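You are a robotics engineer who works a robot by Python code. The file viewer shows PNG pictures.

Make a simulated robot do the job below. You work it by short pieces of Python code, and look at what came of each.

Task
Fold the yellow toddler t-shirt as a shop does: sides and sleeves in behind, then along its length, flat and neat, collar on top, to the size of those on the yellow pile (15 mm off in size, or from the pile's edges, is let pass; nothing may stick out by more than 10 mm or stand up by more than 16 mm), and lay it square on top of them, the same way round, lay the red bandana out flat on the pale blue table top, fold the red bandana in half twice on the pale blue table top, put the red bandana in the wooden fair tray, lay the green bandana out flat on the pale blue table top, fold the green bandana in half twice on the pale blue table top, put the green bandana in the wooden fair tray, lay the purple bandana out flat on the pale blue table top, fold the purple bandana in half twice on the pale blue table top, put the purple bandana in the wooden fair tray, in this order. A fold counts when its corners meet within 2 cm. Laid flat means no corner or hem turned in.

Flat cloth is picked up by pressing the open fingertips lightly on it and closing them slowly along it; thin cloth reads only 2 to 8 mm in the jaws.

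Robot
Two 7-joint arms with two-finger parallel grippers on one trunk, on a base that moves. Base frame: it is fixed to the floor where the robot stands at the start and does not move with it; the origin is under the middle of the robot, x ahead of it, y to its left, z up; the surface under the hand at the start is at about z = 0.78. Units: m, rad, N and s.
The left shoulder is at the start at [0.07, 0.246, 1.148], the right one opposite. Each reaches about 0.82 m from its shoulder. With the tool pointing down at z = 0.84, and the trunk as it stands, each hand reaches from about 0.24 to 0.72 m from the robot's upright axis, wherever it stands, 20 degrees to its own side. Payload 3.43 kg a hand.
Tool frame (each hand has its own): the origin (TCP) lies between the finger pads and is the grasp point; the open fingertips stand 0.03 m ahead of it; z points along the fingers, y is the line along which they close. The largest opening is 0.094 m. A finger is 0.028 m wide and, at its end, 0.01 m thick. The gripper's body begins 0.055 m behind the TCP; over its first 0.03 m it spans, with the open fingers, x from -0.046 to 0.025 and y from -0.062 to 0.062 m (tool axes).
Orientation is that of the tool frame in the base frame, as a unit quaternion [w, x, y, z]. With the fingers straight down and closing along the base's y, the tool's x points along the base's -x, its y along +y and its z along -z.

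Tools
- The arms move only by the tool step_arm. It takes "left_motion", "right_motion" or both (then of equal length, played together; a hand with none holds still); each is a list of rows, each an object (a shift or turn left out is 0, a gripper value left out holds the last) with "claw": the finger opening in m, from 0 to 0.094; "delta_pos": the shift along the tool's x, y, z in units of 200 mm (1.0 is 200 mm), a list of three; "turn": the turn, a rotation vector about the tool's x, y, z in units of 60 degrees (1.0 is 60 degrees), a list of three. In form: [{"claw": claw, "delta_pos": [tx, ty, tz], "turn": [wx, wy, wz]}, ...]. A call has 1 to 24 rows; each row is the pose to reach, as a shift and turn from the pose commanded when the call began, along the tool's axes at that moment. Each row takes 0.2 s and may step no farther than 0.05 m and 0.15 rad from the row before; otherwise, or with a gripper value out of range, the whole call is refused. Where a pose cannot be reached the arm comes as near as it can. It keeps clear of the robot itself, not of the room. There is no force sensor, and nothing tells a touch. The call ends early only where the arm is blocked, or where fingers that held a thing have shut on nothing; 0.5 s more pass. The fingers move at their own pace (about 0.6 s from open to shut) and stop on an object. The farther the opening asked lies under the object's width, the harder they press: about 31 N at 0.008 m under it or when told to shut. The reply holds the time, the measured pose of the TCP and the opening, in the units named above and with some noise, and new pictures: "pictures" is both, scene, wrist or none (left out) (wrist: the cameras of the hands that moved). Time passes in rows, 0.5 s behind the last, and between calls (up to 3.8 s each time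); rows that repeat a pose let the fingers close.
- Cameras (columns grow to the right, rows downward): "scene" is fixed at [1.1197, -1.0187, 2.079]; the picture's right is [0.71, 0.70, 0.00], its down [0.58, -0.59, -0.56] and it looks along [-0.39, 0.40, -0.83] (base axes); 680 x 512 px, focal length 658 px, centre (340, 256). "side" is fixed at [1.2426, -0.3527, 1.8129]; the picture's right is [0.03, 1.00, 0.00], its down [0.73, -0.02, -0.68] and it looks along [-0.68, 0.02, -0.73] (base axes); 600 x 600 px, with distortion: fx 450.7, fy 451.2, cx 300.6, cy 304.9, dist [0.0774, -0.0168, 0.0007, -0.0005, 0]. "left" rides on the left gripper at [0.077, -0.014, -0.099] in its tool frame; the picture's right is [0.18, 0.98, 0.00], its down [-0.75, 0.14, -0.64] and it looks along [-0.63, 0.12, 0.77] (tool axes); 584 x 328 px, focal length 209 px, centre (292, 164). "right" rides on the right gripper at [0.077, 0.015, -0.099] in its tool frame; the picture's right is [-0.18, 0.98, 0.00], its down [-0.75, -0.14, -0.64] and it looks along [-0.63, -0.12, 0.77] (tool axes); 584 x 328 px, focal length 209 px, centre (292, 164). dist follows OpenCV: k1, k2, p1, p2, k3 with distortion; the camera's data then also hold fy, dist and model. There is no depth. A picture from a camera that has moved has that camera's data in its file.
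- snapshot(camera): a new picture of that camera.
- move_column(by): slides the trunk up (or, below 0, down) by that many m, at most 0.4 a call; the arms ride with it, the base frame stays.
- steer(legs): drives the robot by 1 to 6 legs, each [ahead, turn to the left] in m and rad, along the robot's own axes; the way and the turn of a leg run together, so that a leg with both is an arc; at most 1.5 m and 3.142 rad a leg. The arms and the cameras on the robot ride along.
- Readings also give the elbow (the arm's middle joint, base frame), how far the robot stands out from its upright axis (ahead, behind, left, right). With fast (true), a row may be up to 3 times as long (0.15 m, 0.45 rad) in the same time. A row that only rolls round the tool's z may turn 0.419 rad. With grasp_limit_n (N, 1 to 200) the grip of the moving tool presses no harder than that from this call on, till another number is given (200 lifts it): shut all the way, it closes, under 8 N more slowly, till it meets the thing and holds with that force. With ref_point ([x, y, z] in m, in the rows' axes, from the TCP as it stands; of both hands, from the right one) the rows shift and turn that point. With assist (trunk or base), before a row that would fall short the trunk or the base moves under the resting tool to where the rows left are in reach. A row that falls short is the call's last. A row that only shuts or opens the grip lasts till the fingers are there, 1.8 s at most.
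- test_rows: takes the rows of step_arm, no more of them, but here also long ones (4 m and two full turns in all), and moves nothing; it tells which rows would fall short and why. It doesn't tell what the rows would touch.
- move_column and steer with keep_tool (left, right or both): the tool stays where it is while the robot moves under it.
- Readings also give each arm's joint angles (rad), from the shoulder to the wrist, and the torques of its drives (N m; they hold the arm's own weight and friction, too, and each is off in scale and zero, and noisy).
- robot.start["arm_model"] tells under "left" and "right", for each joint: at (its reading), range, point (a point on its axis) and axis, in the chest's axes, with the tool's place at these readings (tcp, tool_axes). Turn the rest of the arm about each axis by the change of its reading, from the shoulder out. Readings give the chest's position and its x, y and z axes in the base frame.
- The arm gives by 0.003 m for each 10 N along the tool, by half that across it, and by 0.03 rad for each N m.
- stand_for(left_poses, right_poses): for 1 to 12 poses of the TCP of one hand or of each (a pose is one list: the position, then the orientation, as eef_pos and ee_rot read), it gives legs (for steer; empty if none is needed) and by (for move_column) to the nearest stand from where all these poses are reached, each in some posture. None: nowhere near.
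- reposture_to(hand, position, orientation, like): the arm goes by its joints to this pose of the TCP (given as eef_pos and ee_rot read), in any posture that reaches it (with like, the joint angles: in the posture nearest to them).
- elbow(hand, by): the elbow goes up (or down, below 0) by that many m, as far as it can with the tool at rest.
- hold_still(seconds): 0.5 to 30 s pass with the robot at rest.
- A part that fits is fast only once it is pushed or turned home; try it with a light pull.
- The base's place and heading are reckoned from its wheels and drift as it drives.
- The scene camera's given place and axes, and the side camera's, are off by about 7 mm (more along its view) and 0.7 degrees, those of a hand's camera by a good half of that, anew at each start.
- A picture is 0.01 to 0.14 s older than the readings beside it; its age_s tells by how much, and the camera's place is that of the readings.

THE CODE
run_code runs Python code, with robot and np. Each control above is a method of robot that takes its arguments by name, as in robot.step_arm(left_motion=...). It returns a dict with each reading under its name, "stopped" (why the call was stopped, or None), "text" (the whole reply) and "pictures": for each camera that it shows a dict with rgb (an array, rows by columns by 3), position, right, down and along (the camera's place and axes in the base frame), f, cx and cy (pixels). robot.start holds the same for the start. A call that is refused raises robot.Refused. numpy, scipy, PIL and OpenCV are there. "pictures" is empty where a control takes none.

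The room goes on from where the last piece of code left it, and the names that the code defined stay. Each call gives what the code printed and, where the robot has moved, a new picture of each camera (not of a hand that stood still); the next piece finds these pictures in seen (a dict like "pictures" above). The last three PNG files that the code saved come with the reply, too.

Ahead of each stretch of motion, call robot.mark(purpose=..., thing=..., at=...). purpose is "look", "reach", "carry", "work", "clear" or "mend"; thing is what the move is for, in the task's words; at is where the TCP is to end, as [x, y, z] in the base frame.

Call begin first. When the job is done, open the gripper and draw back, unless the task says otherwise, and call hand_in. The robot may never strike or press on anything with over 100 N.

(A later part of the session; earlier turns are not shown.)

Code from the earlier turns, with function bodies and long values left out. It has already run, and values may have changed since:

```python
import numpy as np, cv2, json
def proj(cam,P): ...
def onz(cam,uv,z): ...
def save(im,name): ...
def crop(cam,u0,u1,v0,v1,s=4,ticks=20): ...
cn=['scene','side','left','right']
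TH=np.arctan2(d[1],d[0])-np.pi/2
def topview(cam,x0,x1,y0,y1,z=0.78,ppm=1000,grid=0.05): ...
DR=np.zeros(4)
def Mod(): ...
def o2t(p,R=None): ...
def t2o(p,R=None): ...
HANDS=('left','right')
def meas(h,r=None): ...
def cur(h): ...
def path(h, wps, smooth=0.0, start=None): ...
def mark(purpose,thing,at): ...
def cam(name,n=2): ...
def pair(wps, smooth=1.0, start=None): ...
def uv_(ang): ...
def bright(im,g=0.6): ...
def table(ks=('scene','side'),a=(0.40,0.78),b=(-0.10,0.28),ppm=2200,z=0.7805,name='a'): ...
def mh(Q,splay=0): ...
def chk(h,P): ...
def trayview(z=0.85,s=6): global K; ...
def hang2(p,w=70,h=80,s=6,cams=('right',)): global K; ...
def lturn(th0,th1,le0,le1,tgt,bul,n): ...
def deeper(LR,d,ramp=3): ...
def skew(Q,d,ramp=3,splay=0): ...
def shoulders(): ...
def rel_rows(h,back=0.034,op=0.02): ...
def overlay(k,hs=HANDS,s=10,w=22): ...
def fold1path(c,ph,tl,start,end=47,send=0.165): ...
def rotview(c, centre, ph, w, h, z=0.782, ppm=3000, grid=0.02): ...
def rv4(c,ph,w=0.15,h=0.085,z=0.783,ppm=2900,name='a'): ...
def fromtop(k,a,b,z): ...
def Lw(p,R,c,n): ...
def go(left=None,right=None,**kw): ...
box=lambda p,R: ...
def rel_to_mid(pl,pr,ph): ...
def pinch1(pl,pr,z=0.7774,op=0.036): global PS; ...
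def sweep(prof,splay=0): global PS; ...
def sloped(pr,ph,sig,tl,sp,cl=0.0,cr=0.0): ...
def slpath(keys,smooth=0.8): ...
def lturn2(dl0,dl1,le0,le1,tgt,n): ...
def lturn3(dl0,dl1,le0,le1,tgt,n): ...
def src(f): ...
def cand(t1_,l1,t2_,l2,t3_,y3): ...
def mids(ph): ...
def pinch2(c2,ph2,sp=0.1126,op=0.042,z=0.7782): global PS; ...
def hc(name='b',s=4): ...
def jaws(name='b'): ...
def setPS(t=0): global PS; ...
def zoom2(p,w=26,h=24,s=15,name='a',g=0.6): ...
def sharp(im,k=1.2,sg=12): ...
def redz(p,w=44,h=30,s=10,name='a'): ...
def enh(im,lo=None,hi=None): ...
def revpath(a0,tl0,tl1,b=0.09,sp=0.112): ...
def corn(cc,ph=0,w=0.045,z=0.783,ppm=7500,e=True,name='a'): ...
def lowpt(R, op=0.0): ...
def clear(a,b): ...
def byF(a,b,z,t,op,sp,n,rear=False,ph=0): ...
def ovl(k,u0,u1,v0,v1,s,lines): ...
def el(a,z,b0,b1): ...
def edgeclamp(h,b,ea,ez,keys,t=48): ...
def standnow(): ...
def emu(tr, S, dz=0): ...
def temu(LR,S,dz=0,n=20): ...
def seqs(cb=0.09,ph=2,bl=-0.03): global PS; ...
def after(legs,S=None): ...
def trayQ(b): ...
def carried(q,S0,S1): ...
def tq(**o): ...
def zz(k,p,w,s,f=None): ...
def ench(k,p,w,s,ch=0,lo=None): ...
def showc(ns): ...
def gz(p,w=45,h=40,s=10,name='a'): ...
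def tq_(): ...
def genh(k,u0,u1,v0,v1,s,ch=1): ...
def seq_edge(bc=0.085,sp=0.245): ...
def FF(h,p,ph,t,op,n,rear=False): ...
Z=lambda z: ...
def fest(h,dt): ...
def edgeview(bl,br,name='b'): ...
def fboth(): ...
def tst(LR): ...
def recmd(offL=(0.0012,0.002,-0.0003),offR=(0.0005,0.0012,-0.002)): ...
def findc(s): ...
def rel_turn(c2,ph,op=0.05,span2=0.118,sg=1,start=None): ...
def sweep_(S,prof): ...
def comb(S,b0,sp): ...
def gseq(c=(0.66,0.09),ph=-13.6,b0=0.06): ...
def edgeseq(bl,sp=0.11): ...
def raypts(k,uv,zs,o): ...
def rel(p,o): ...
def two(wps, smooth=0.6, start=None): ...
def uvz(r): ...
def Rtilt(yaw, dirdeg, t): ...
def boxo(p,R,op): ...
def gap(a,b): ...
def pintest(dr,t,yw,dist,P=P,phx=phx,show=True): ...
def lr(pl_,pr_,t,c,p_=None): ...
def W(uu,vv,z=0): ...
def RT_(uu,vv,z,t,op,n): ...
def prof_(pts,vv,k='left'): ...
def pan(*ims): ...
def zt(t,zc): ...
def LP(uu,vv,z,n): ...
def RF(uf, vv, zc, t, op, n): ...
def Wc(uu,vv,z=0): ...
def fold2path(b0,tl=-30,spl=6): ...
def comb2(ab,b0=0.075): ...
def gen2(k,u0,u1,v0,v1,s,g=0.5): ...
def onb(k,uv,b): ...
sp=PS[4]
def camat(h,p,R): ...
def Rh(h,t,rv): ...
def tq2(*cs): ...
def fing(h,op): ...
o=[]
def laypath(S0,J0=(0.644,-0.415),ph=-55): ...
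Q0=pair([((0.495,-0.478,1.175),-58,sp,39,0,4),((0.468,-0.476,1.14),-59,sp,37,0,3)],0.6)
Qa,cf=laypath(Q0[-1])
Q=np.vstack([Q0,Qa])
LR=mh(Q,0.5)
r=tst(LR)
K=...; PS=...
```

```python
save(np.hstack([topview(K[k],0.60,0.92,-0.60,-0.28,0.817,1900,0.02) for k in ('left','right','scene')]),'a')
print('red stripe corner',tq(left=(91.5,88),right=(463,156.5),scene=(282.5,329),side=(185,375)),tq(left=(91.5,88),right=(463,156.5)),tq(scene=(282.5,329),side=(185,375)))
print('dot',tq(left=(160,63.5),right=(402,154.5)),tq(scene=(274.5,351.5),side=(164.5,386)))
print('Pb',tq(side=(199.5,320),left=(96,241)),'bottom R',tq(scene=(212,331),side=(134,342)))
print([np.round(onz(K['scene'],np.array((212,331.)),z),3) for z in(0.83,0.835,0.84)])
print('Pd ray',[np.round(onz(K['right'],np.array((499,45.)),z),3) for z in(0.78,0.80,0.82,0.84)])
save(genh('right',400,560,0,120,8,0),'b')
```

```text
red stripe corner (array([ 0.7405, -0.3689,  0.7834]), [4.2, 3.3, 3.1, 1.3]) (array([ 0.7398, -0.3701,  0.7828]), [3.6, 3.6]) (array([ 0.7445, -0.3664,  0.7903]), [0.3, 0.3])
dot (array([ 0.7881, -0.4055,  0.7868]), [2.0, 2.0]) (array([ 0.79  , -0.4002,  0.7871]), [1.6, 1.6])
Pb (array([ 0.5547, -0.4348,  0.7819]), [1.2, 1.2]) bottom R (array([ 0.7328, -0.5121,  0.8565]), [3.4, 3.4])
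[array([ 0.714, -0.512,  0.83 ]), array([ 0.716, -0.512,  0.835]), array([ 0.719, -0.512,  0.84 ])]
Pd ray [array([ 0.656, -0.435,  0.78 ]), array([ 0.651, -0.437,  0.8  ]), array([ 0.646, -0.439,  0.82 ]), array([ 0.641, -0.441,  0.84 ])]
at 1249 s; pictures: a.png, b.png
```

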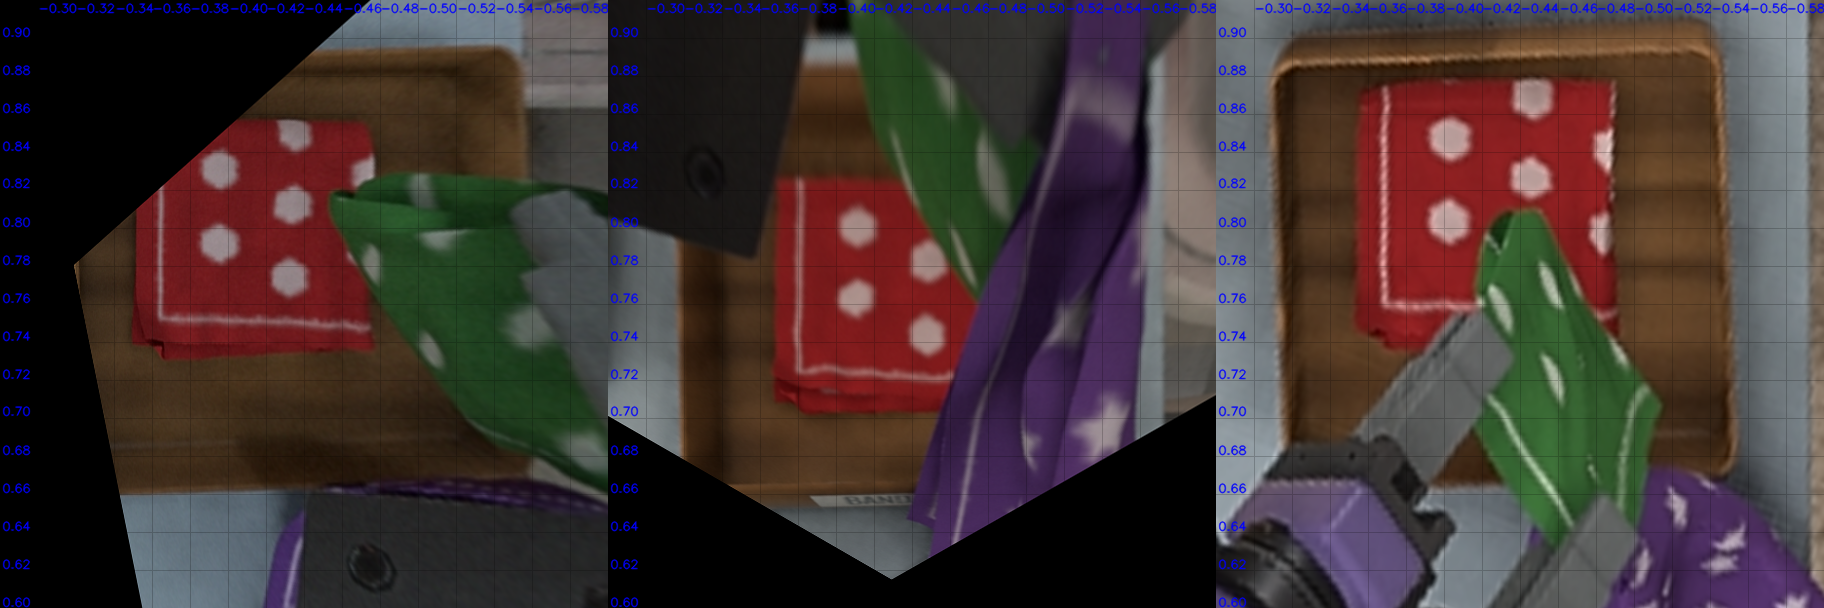

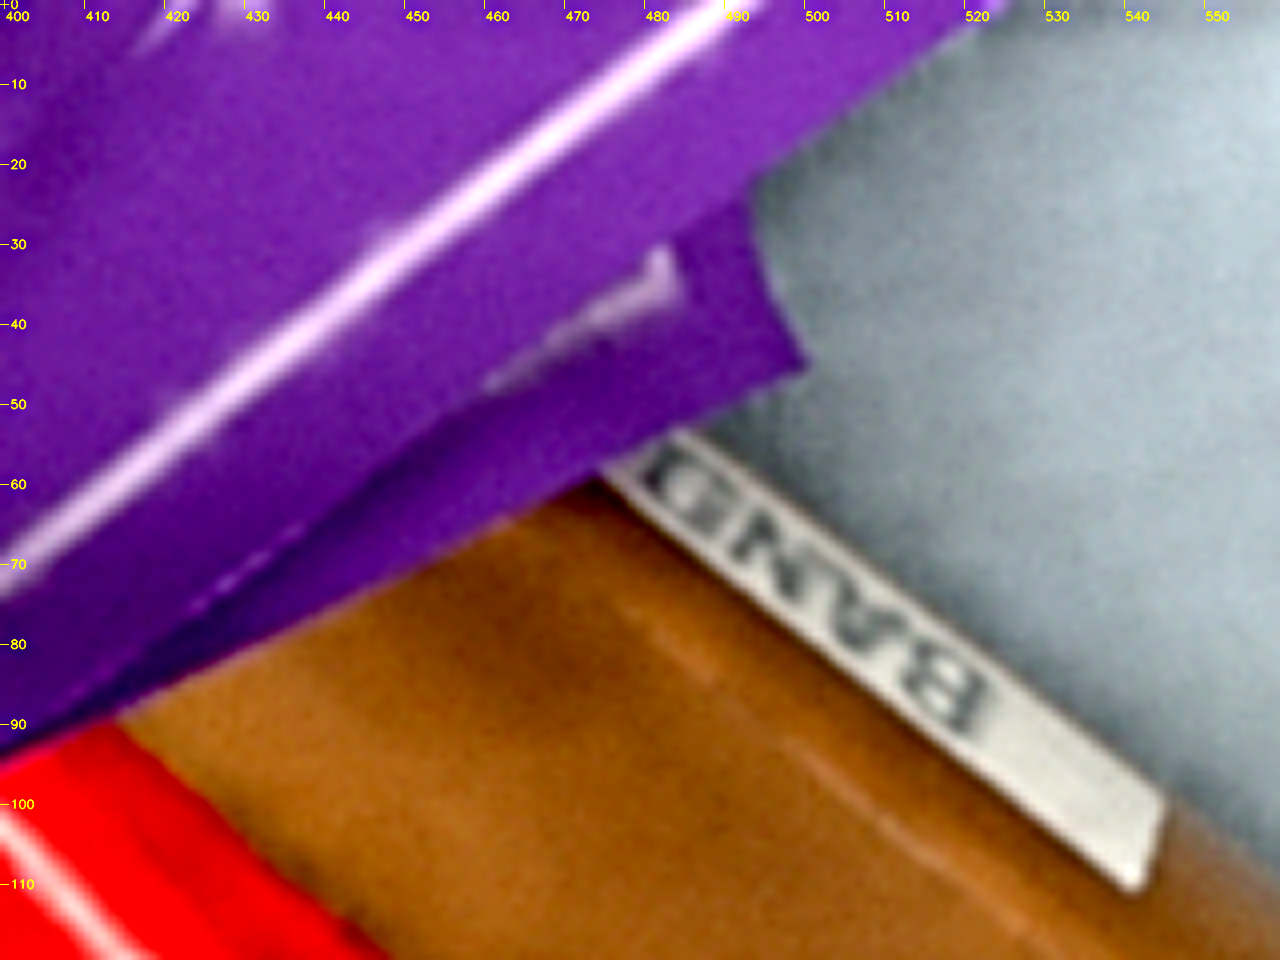

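```python
ph=-55;u,v=uv_(ph);cf=np.array([0.644,-0.421,0])+0.025*u+0.066*v
Q=pair([(cf+o*u+Z(z),ph,sp,t,0,n) for o,z,t,n in((0.090,0.895,44,3),(0.066,0.886,44,2),(0.043,0.872,43,2))],0.4)
LR=mh(Q,0.5);r=tst(LR);print(r)
if 'every' in r:
    mark('carry','green bandana',LR[1][-1][0]);go(*LR);PS=Q[-1].copy()
    K={k:cam(k,3) for k in cn}
    gz(np.array([0.68,-0.47,0.82]),65,60,7,'a');save(pan(bright(crop(K['left'],0,340,0,260,3,20)),bright(crop(K['right'],250,584,0,260,3,20))),'b')
```

```text
every row is in reach
left at [ 0.7696 -0.3887  0.8947] off mm [0.5 2.8 0.8] rot [ 0.001 -0.002  0.003] grip 0.0061 q [ 1.7   0.69  0.71  1.87 -2.56 -0.91  0.62]
right at [ 0.6816 -0.4463  0.8932] off mm [-0.   6.4 -0.7] rot [-0.003 -0.002  0.019] grip 0.0099 q [ 1.39 -0.11  1.07  1.28 -2.09 -1.33  0.67]
at 1251 s; pictures: scene, right, left, side, a.png
```

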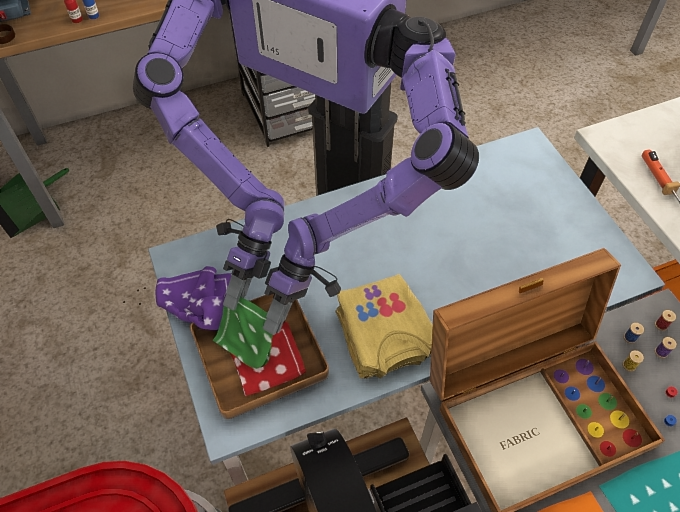

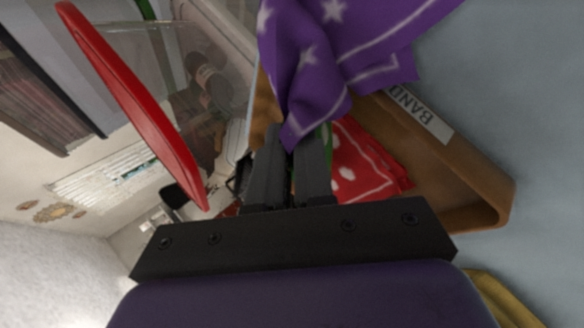

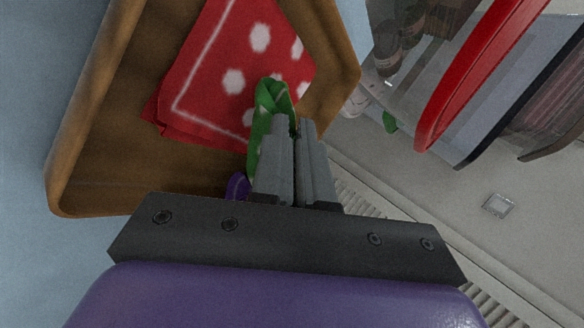

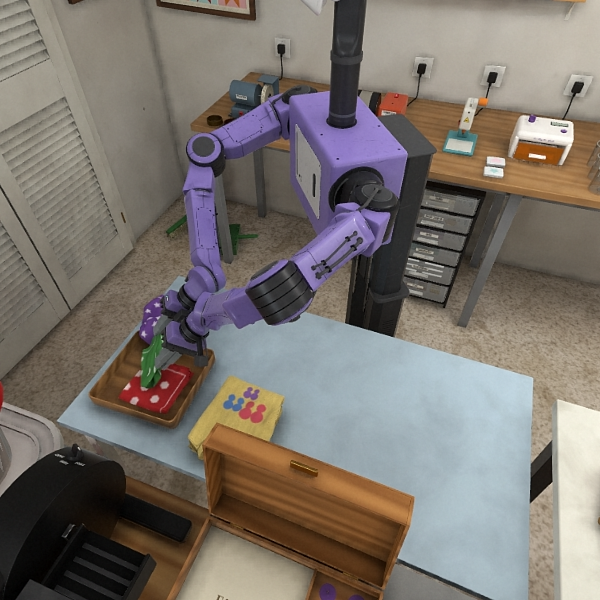

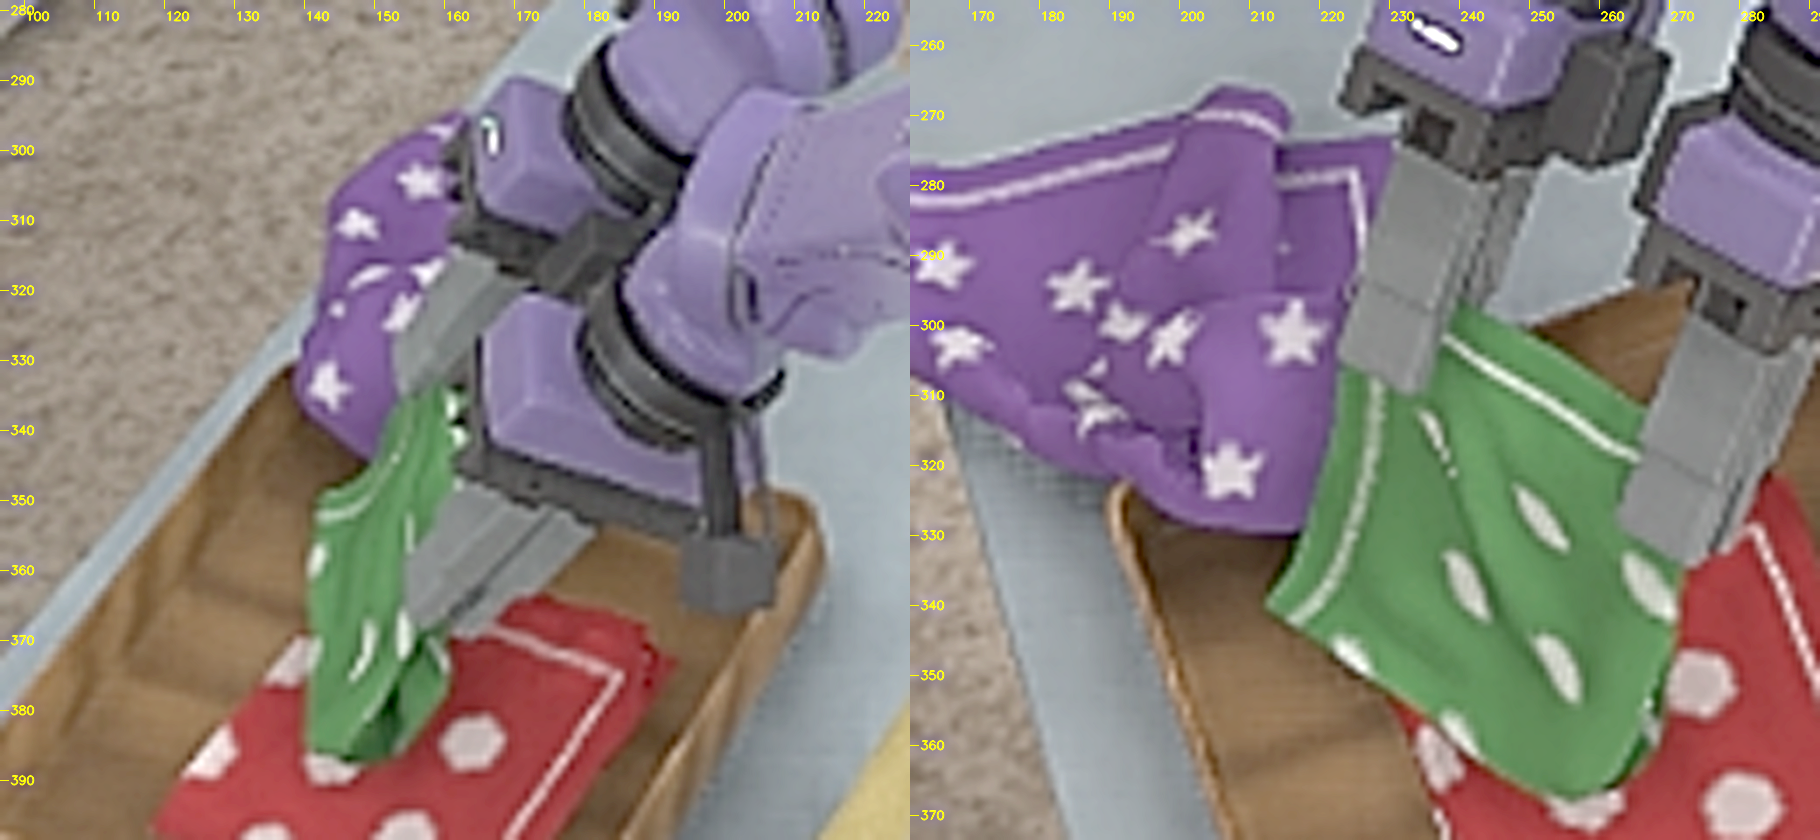

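View /workdir/runs/start0/b.png

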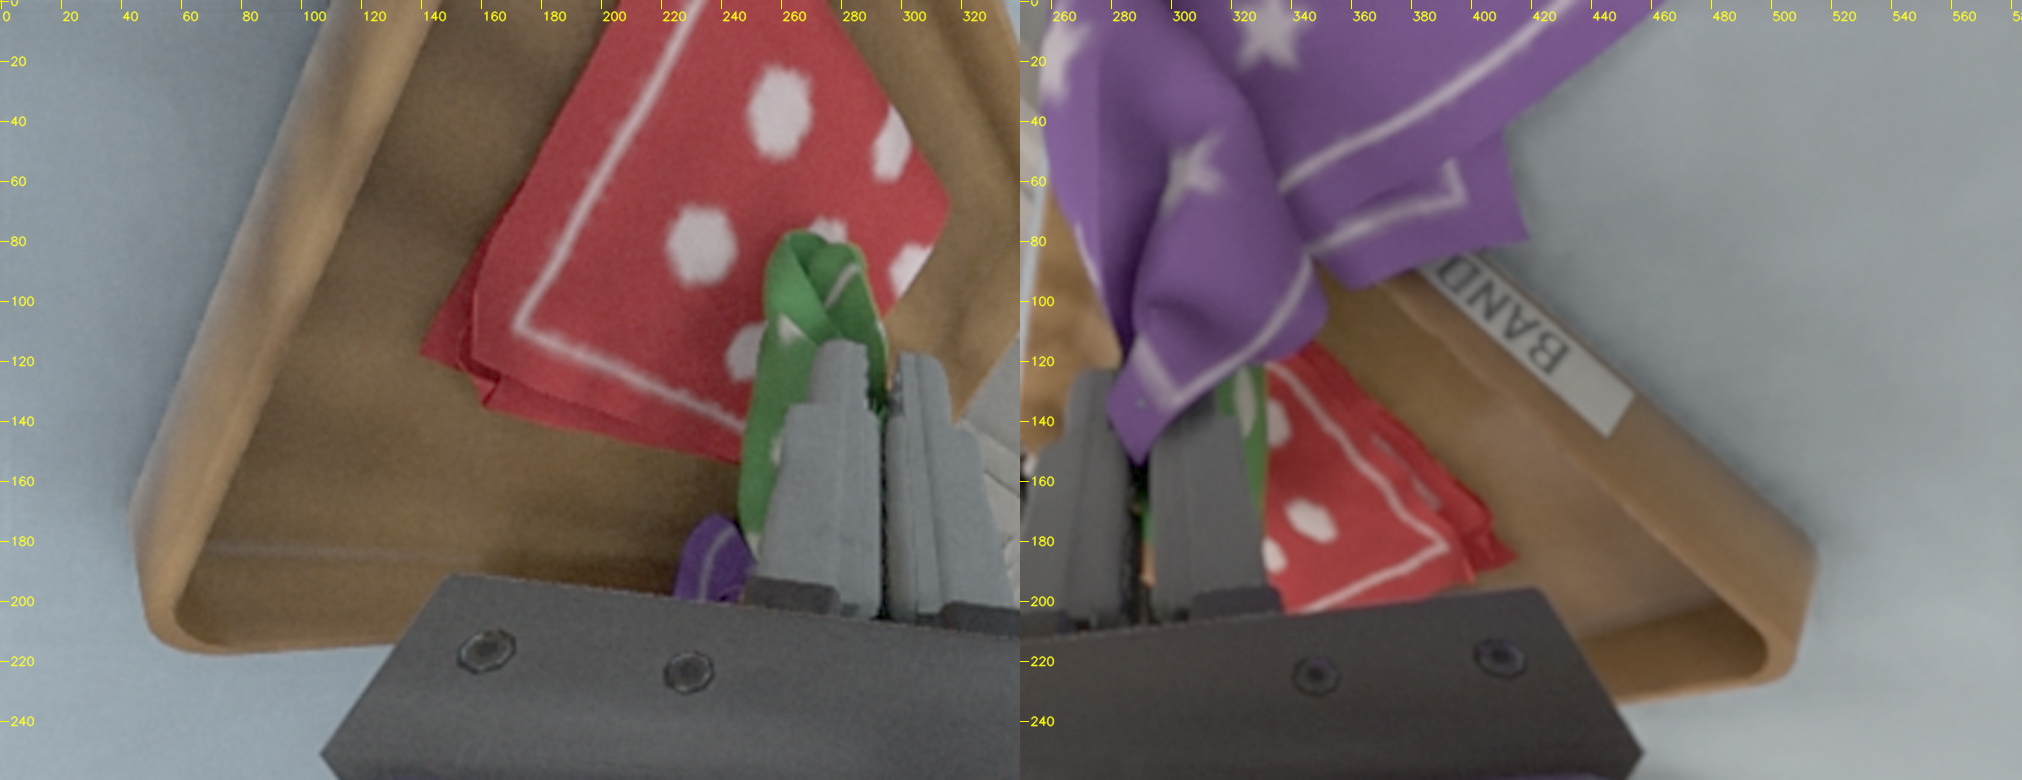

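```python
print('bottom R',tq(scene=(212.5,340),side=(141.5,349)),'bottom L',tq(scene=(256,367),side=(142,386),left=(272,78)))
print('loop',tq(scene=(207.5,320.7),side=(143.5,333.7)),[np.round(onz(K['scene'],np.array((210,329.5)),z),3) for z in(0.80,0.82,0.84)],[np.round(onz(K['left'],np.array((238,174.)),z),3) for z in(0.79,0.80,0.82,0.84)])
table(ks=('scene','side'),a=(0.46,0.9),b=(-0.64,-0.26),ppm=2200,z=0.79,name='a')
```

```text
bottom R (array([ 0.718 , -0.5176,  0.7997]), [0.0, 0.0]) bottom L (array([ 0.8128, -0.4488,  0.7895]), [3.2, 3.5, 4.4])
loop (array([ 0.6943, -0.5146,  0.8424]), [1.1, 1.1]) [array([ 0.691, -0.516,  0.8  ]), array([ 0.703, -0.516,  0.82 ]), array([ 0.714, -0.515,  0.84 ])] [array([ 0.697, -0.48 ,  0.79 ]), array([ 0.702, -0.468,  0.8  ]), array([ 0.713, -0.444,  0.82 ]), array([ 0.724, -0.421,  0.84 ])]
at 1251 s; pictures: a.png
```

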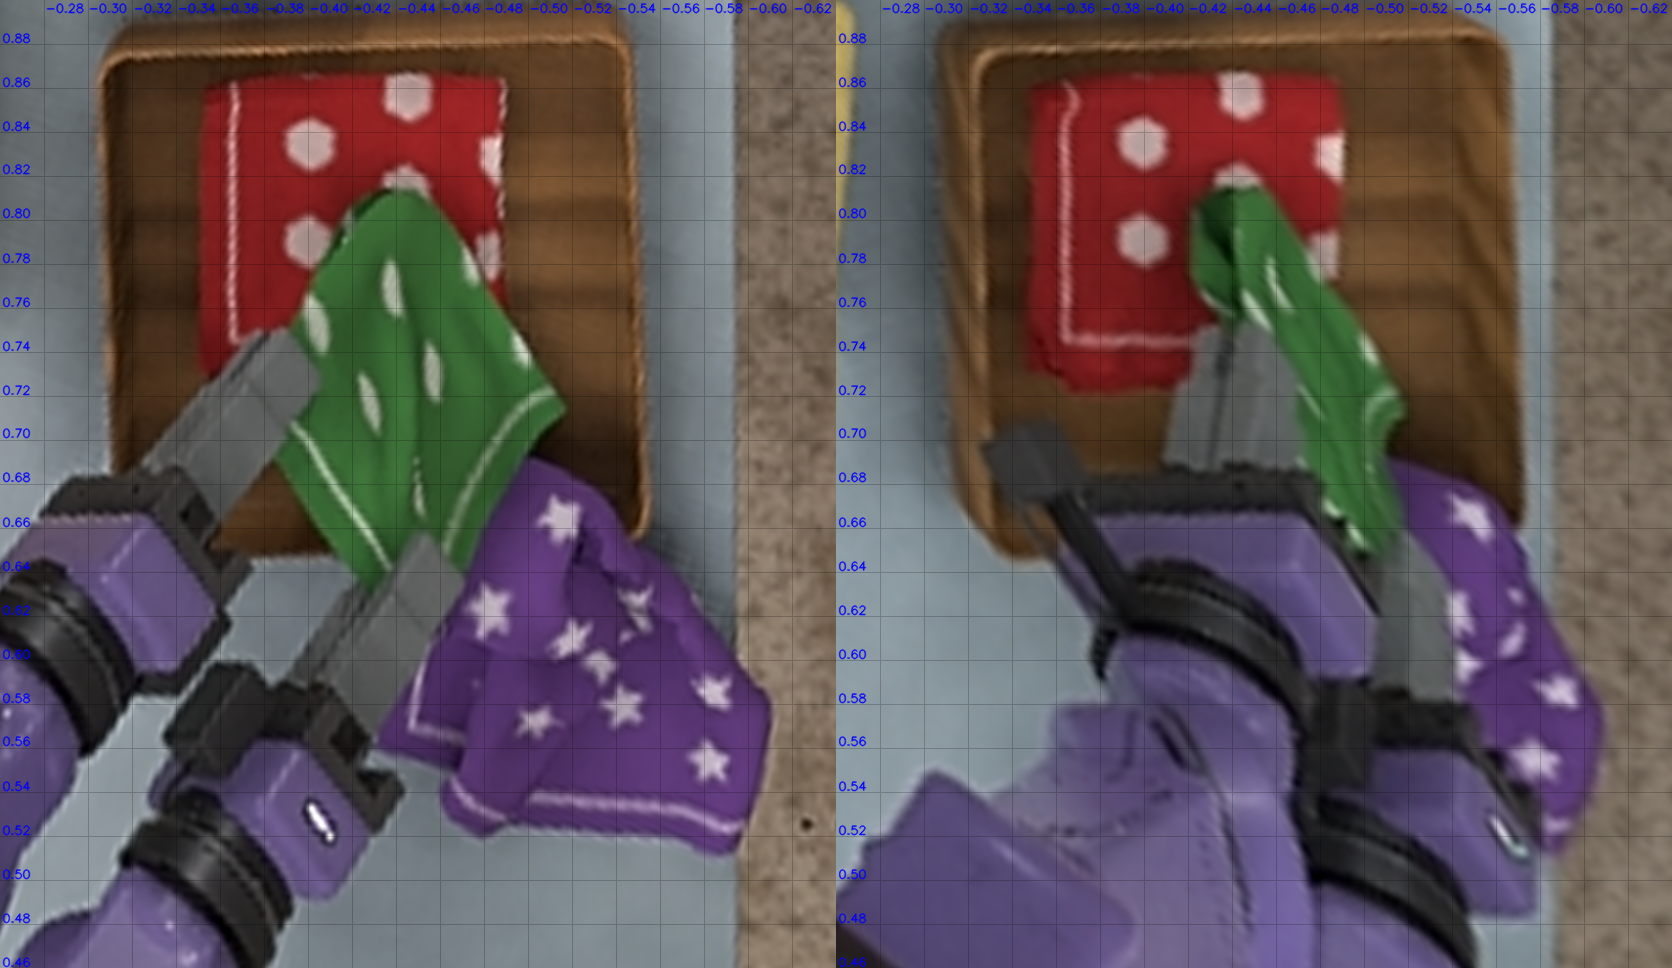

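```python
Q=pair([(cf+o*u+Z(z),ph,sp,t,0,n) for o,z,t,n in((0.025,0.854,42,2),(0.014,0.838,41,2))],0.4)
L,R=mh(Q,0.5)
Q2=pair([(cf+0.005*u+Z(0.817),ph,sp,41,0,3)],0,start=Q[-1]);L2,_=mh(Q2,0.5);L=L+L2
R=R+path('right',[(R[-1][0]-0.003*u-Z(0.003),None,None,3)],0,start=R[-1])
r=tst((L,R));print(r,gap(L[-1],R[-1]))
if 'every' in r:
    mark('carry','green bandana',R[-1][0]);go(L,R)
    K={k:cam(k,3) for k in cn}
    gz(np.array([0.70,-0.45,0.81]),60,55,7,'a');save(pan(bright(crop(K['left'],100,400,0,220,3,20)),bright(crop(K['right'],200,500,0,220,3,20))),'b')
```

```text
every row is in reach 0.017
left at [ 0.7486 -0.358   0.8407] off mm [0.9 3.  1.1] rot [-0.004 -0.002  0.002] grip 0.0061 q [ 1.56  0.68  0.71  1.85 -2.7  -0.95  0.74]
right at [ 0.6637 -0.4214  0.8574] off mm [-0.   5.7 -0.2] rot [-0.009 -0.004  0.019] grip 0.0099 q [ 1.32 -0.13  1.03  1.28 -2.13 -1.35  0.74]
at 1253 s; pictures: scene, right, left, side, a.png, b.png
```

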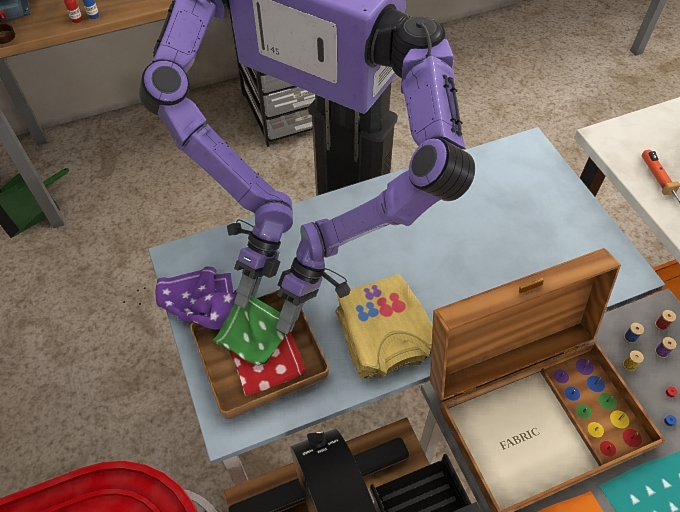

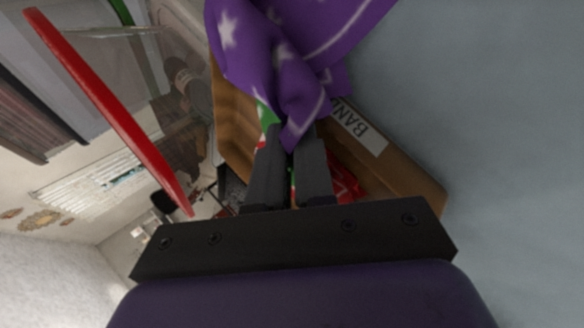

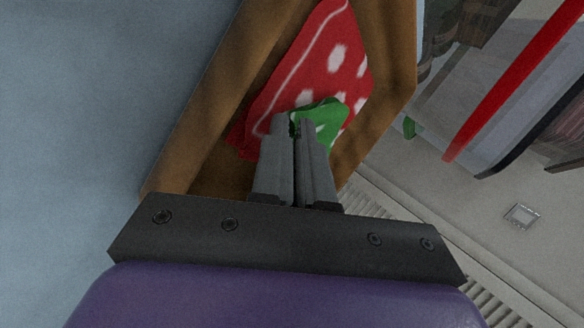

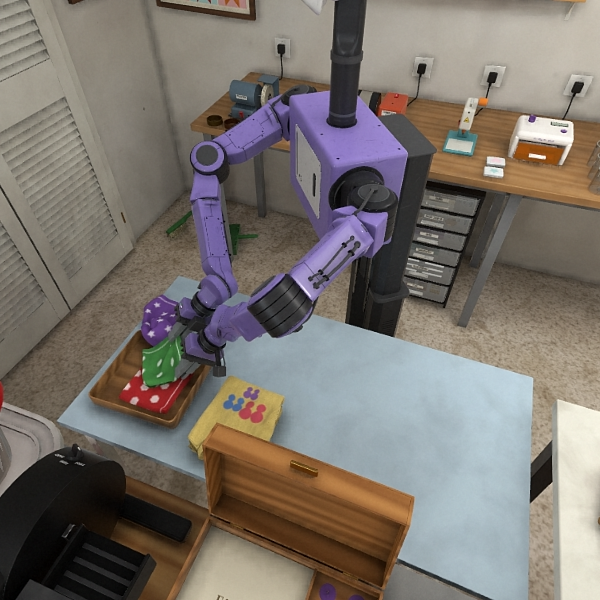

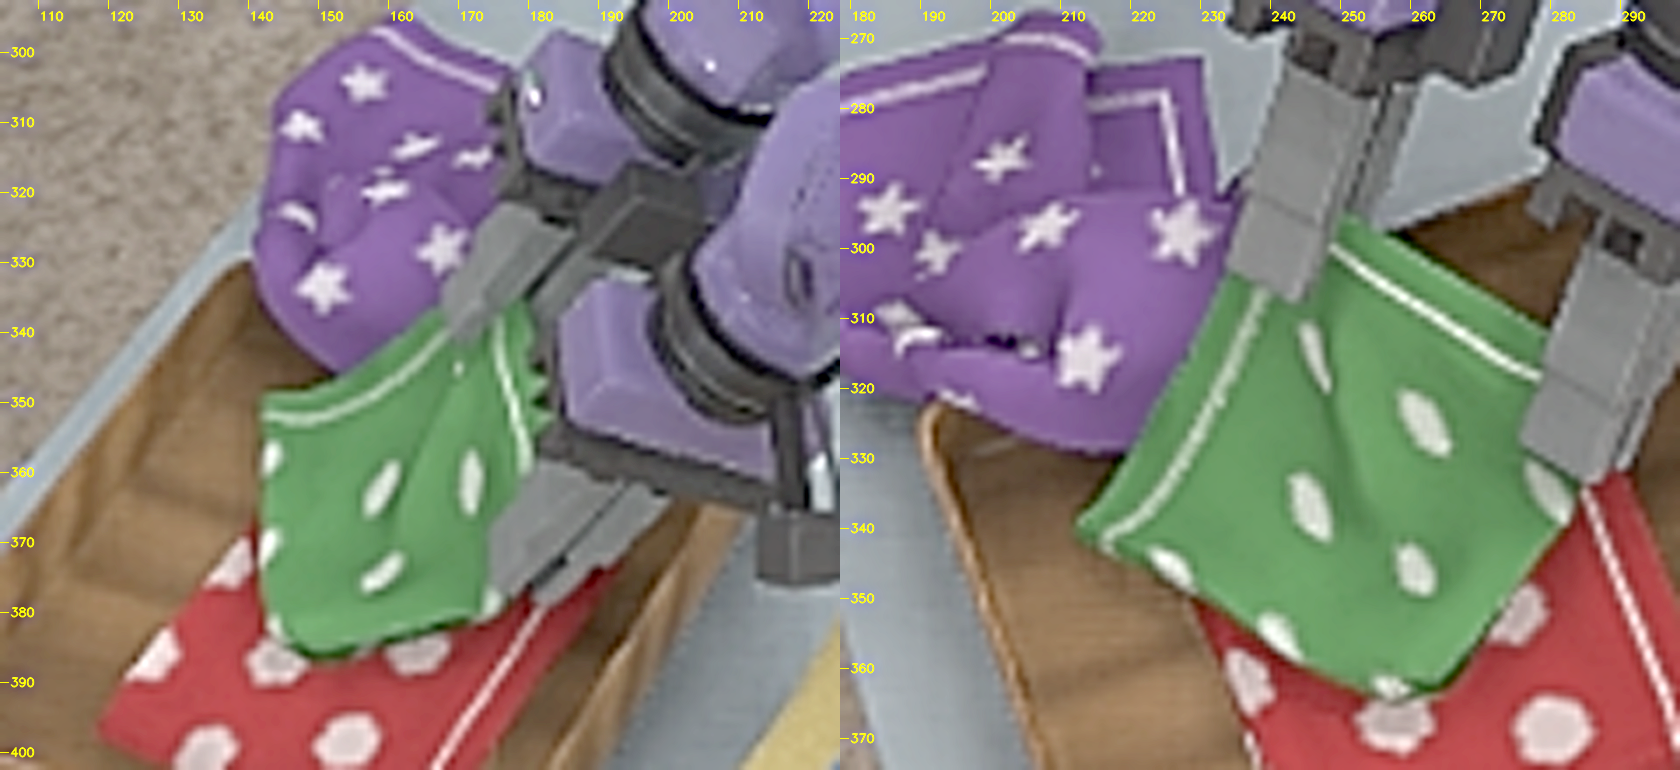

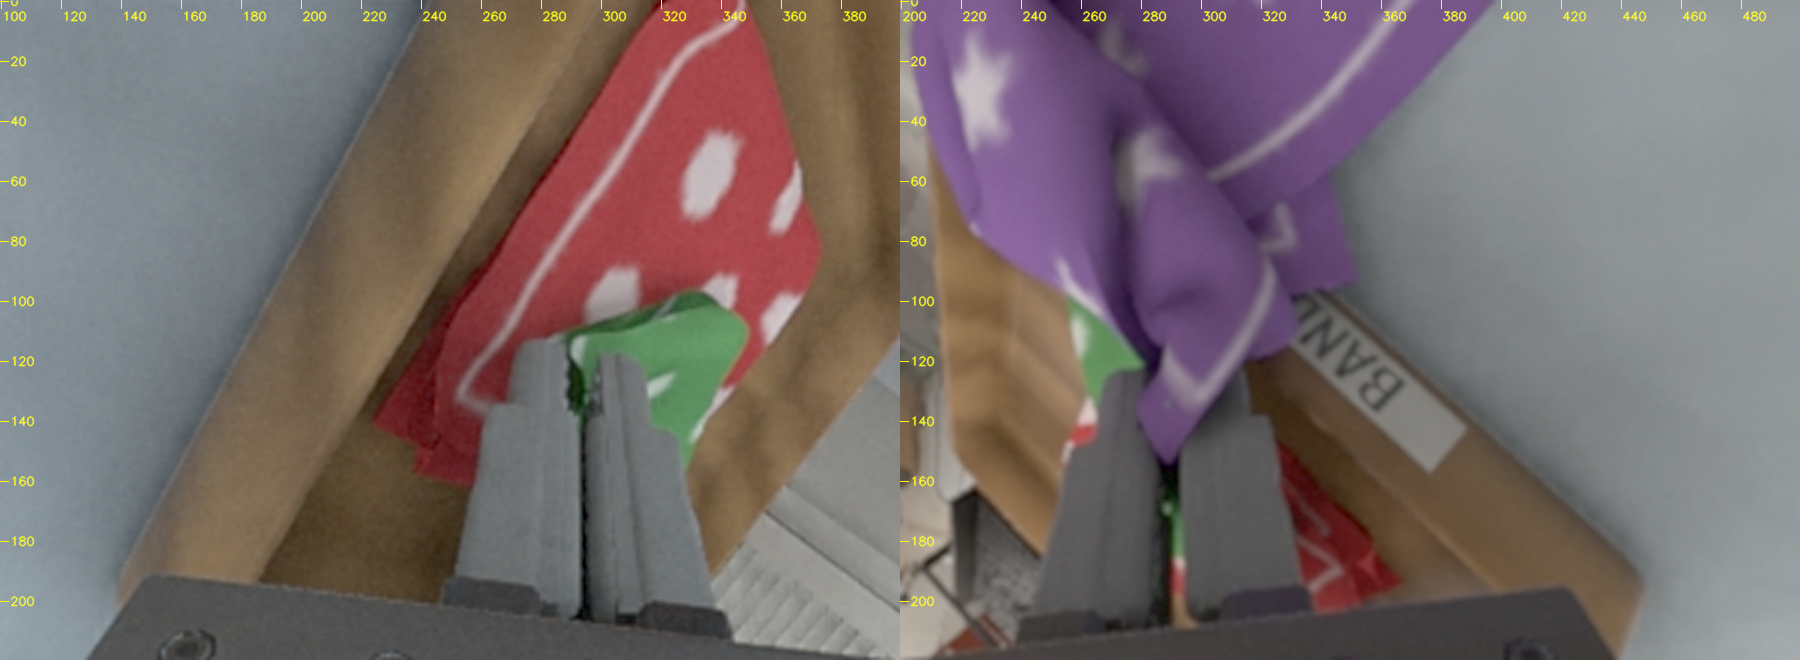

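```python
pl,Rl,_=cur('left');pr,Rr,_=cur('right')
L=path('left',[(pl+Z(0.002),None,0.022,3),(pl-0.016*u+Z(0.007),None,0.022,2),(pl-0.032*u+Z(0.027),None,0.022,2),(pl-0.055*u+0.01*v+Z(0.075),None,0.022,3)],0)
R=path('right',[(pr+Z(0.003),None,0.028,3),(pr-0.022*u+Z(0.006),None,0.028,2),(pr-0.040*u+Z(0.022),None,0.028,2),(pr-0.062*u+Z(0.066),None,0.028,3)],0)
r=tst((L,R));print(r,min(gap(a,b) for a,b in zip(L,R)))
if 'every' in r:
    mark('clear','green bandana',R[-1][0]);go(L,R)
    K={k:cam(k,4) for k in cn}
    gz(np.array([0.68,-0.46,0.80]),62,58,7,'a');save(pan(bright(crop(K['left'],40,360,0,220,3,20)),bright(crop(K['right'],160,480,0,220,3,20))),'b')
```

```text
every row is in reach 0.016
left at [ 0.7249 -0.3076  0.9147] off mm [0.5 2.6 0.1] rot [-0.004 -0.002  0.002] grip 0.0223 q [ 1.77  0.92  0.65  2.22 -2.6  -1.11  0.65]
right at [ 0.627  -0.3704  0.9223] off mm [-1.2  5.9 -1.3] rot [-0.008 -0.005  0.017] grip 0.0278 q [ 1.46 -0.07  1.1   1.64 -1.96 -1.63  0.94]
at 1256 s; pictures: scene, right, left, side, a.png, b.png
```

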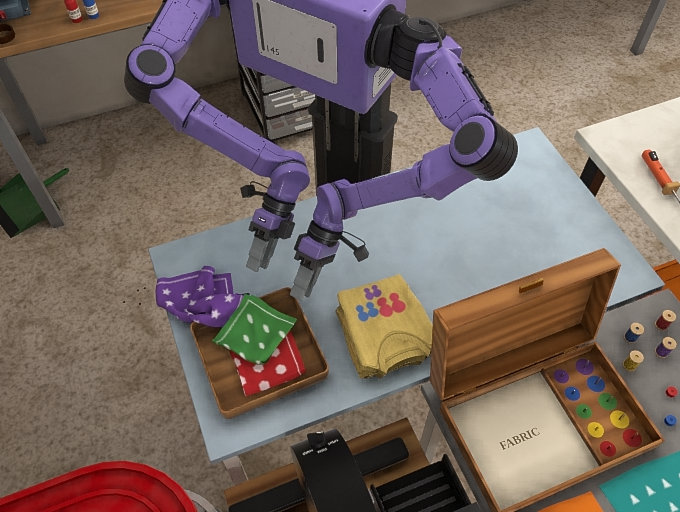

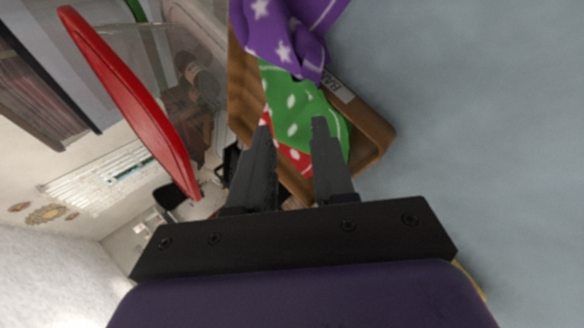

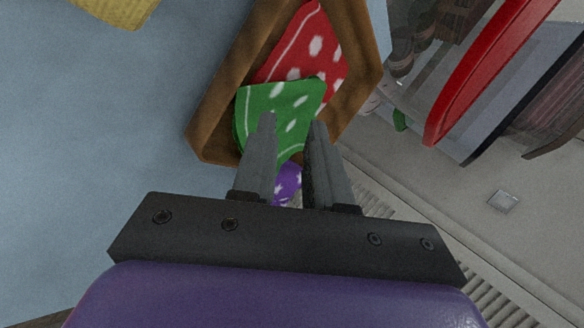

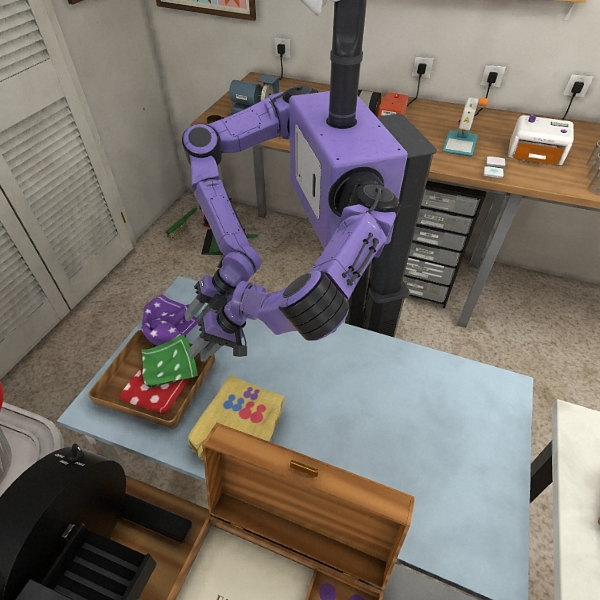

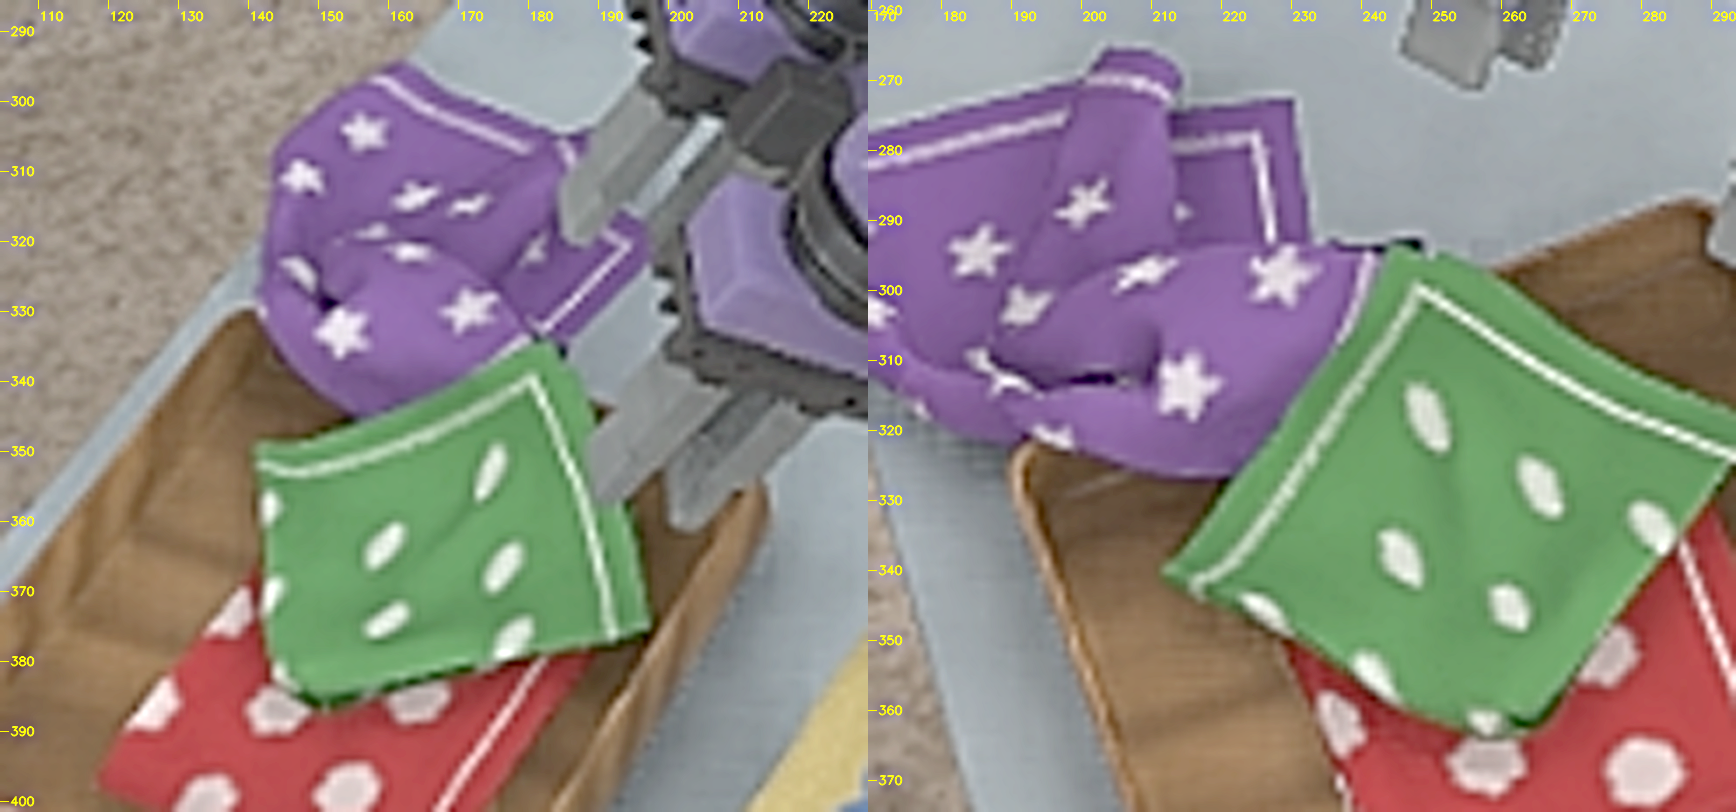

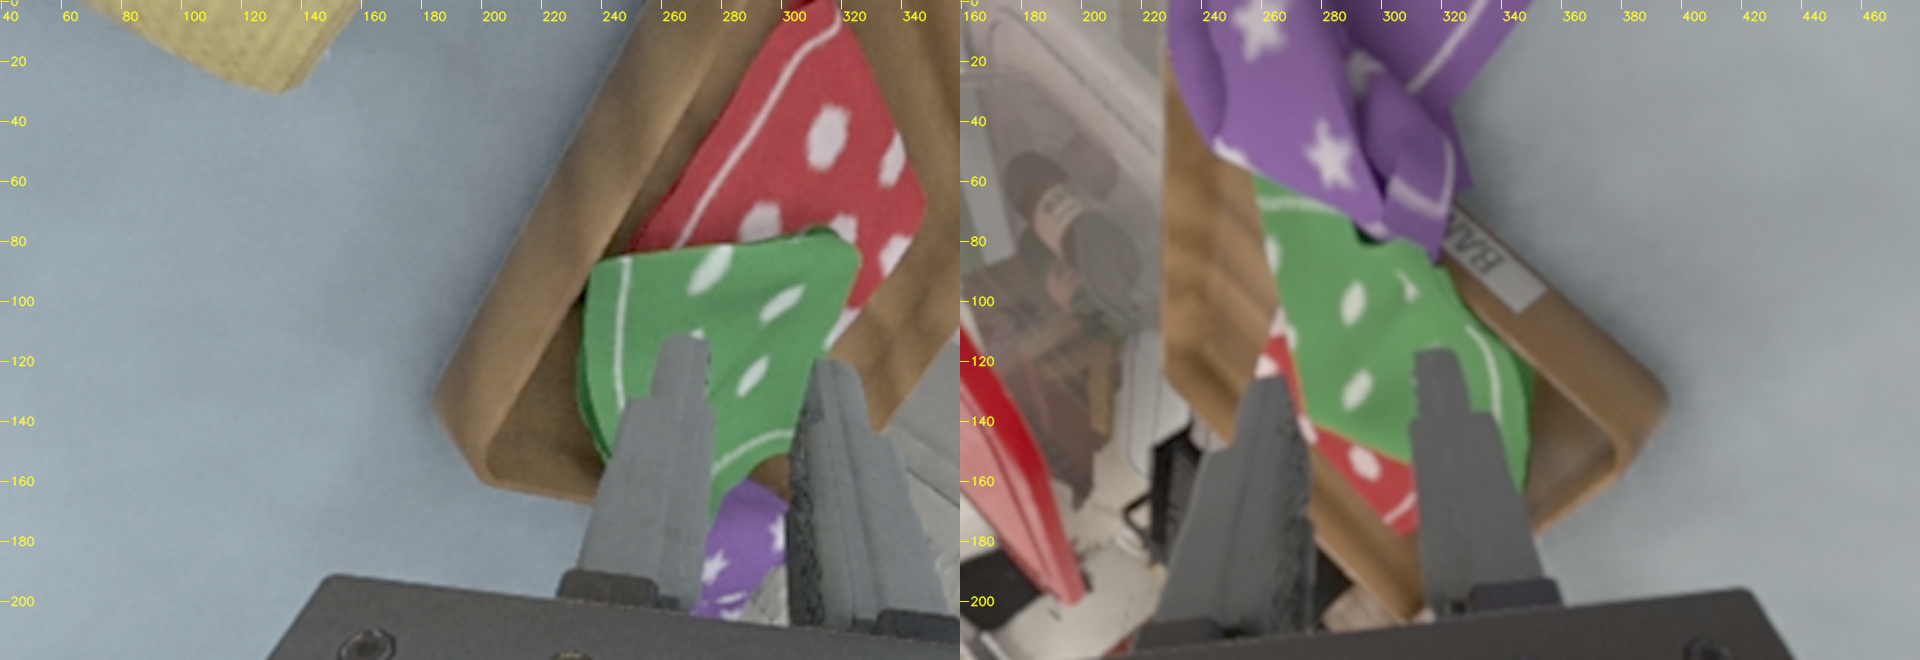

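```python
K={k:cam(k,8) for k in cn}
print('stripe corner',tq(scene=(248,299.5),side=(180.3,339.5),right=(309,95)),'J',tq(scene=(245.5,294),side=(182.5,334.5),right=(317,86)))
print('near-left',tq(side=(197.3,375.5),left=(237,88)),'far-right',tq(scene=(212,340.5),side=(141,349)))
print('Pb',tq(scene=(230.3,272.7),side=(198,319.5)))
table(ks=('scene','side'),a=(0.48,0.9),b=(-0.64,-0.28),ppm=2400,z=0.785,name='a')
save(pan(genh('right',225,350,0,115,8,0),genh('scene',150,255,258,335,9,0)),'b')
```

```text
stripe corner (array([ 0.6675, -0.4173,  0.8281]), [1.1, 2.4, 2.3]) J (array([ 0.6521, -0.4173,  0.8294]), [1.3, 4.6, 5.6])
near-left (array([ 0.7393, -0.3315,  0.8023]), [2.2, 2.2]) far-right (array([ 0.7185, -0.5189,  0.7996]), [0.1, 0.1])
Pb (array([ 0.562 , -0.4318,  0.794 ]), [1.4, 1.4])
at 1256 s; pictures: a.png, b.png
```

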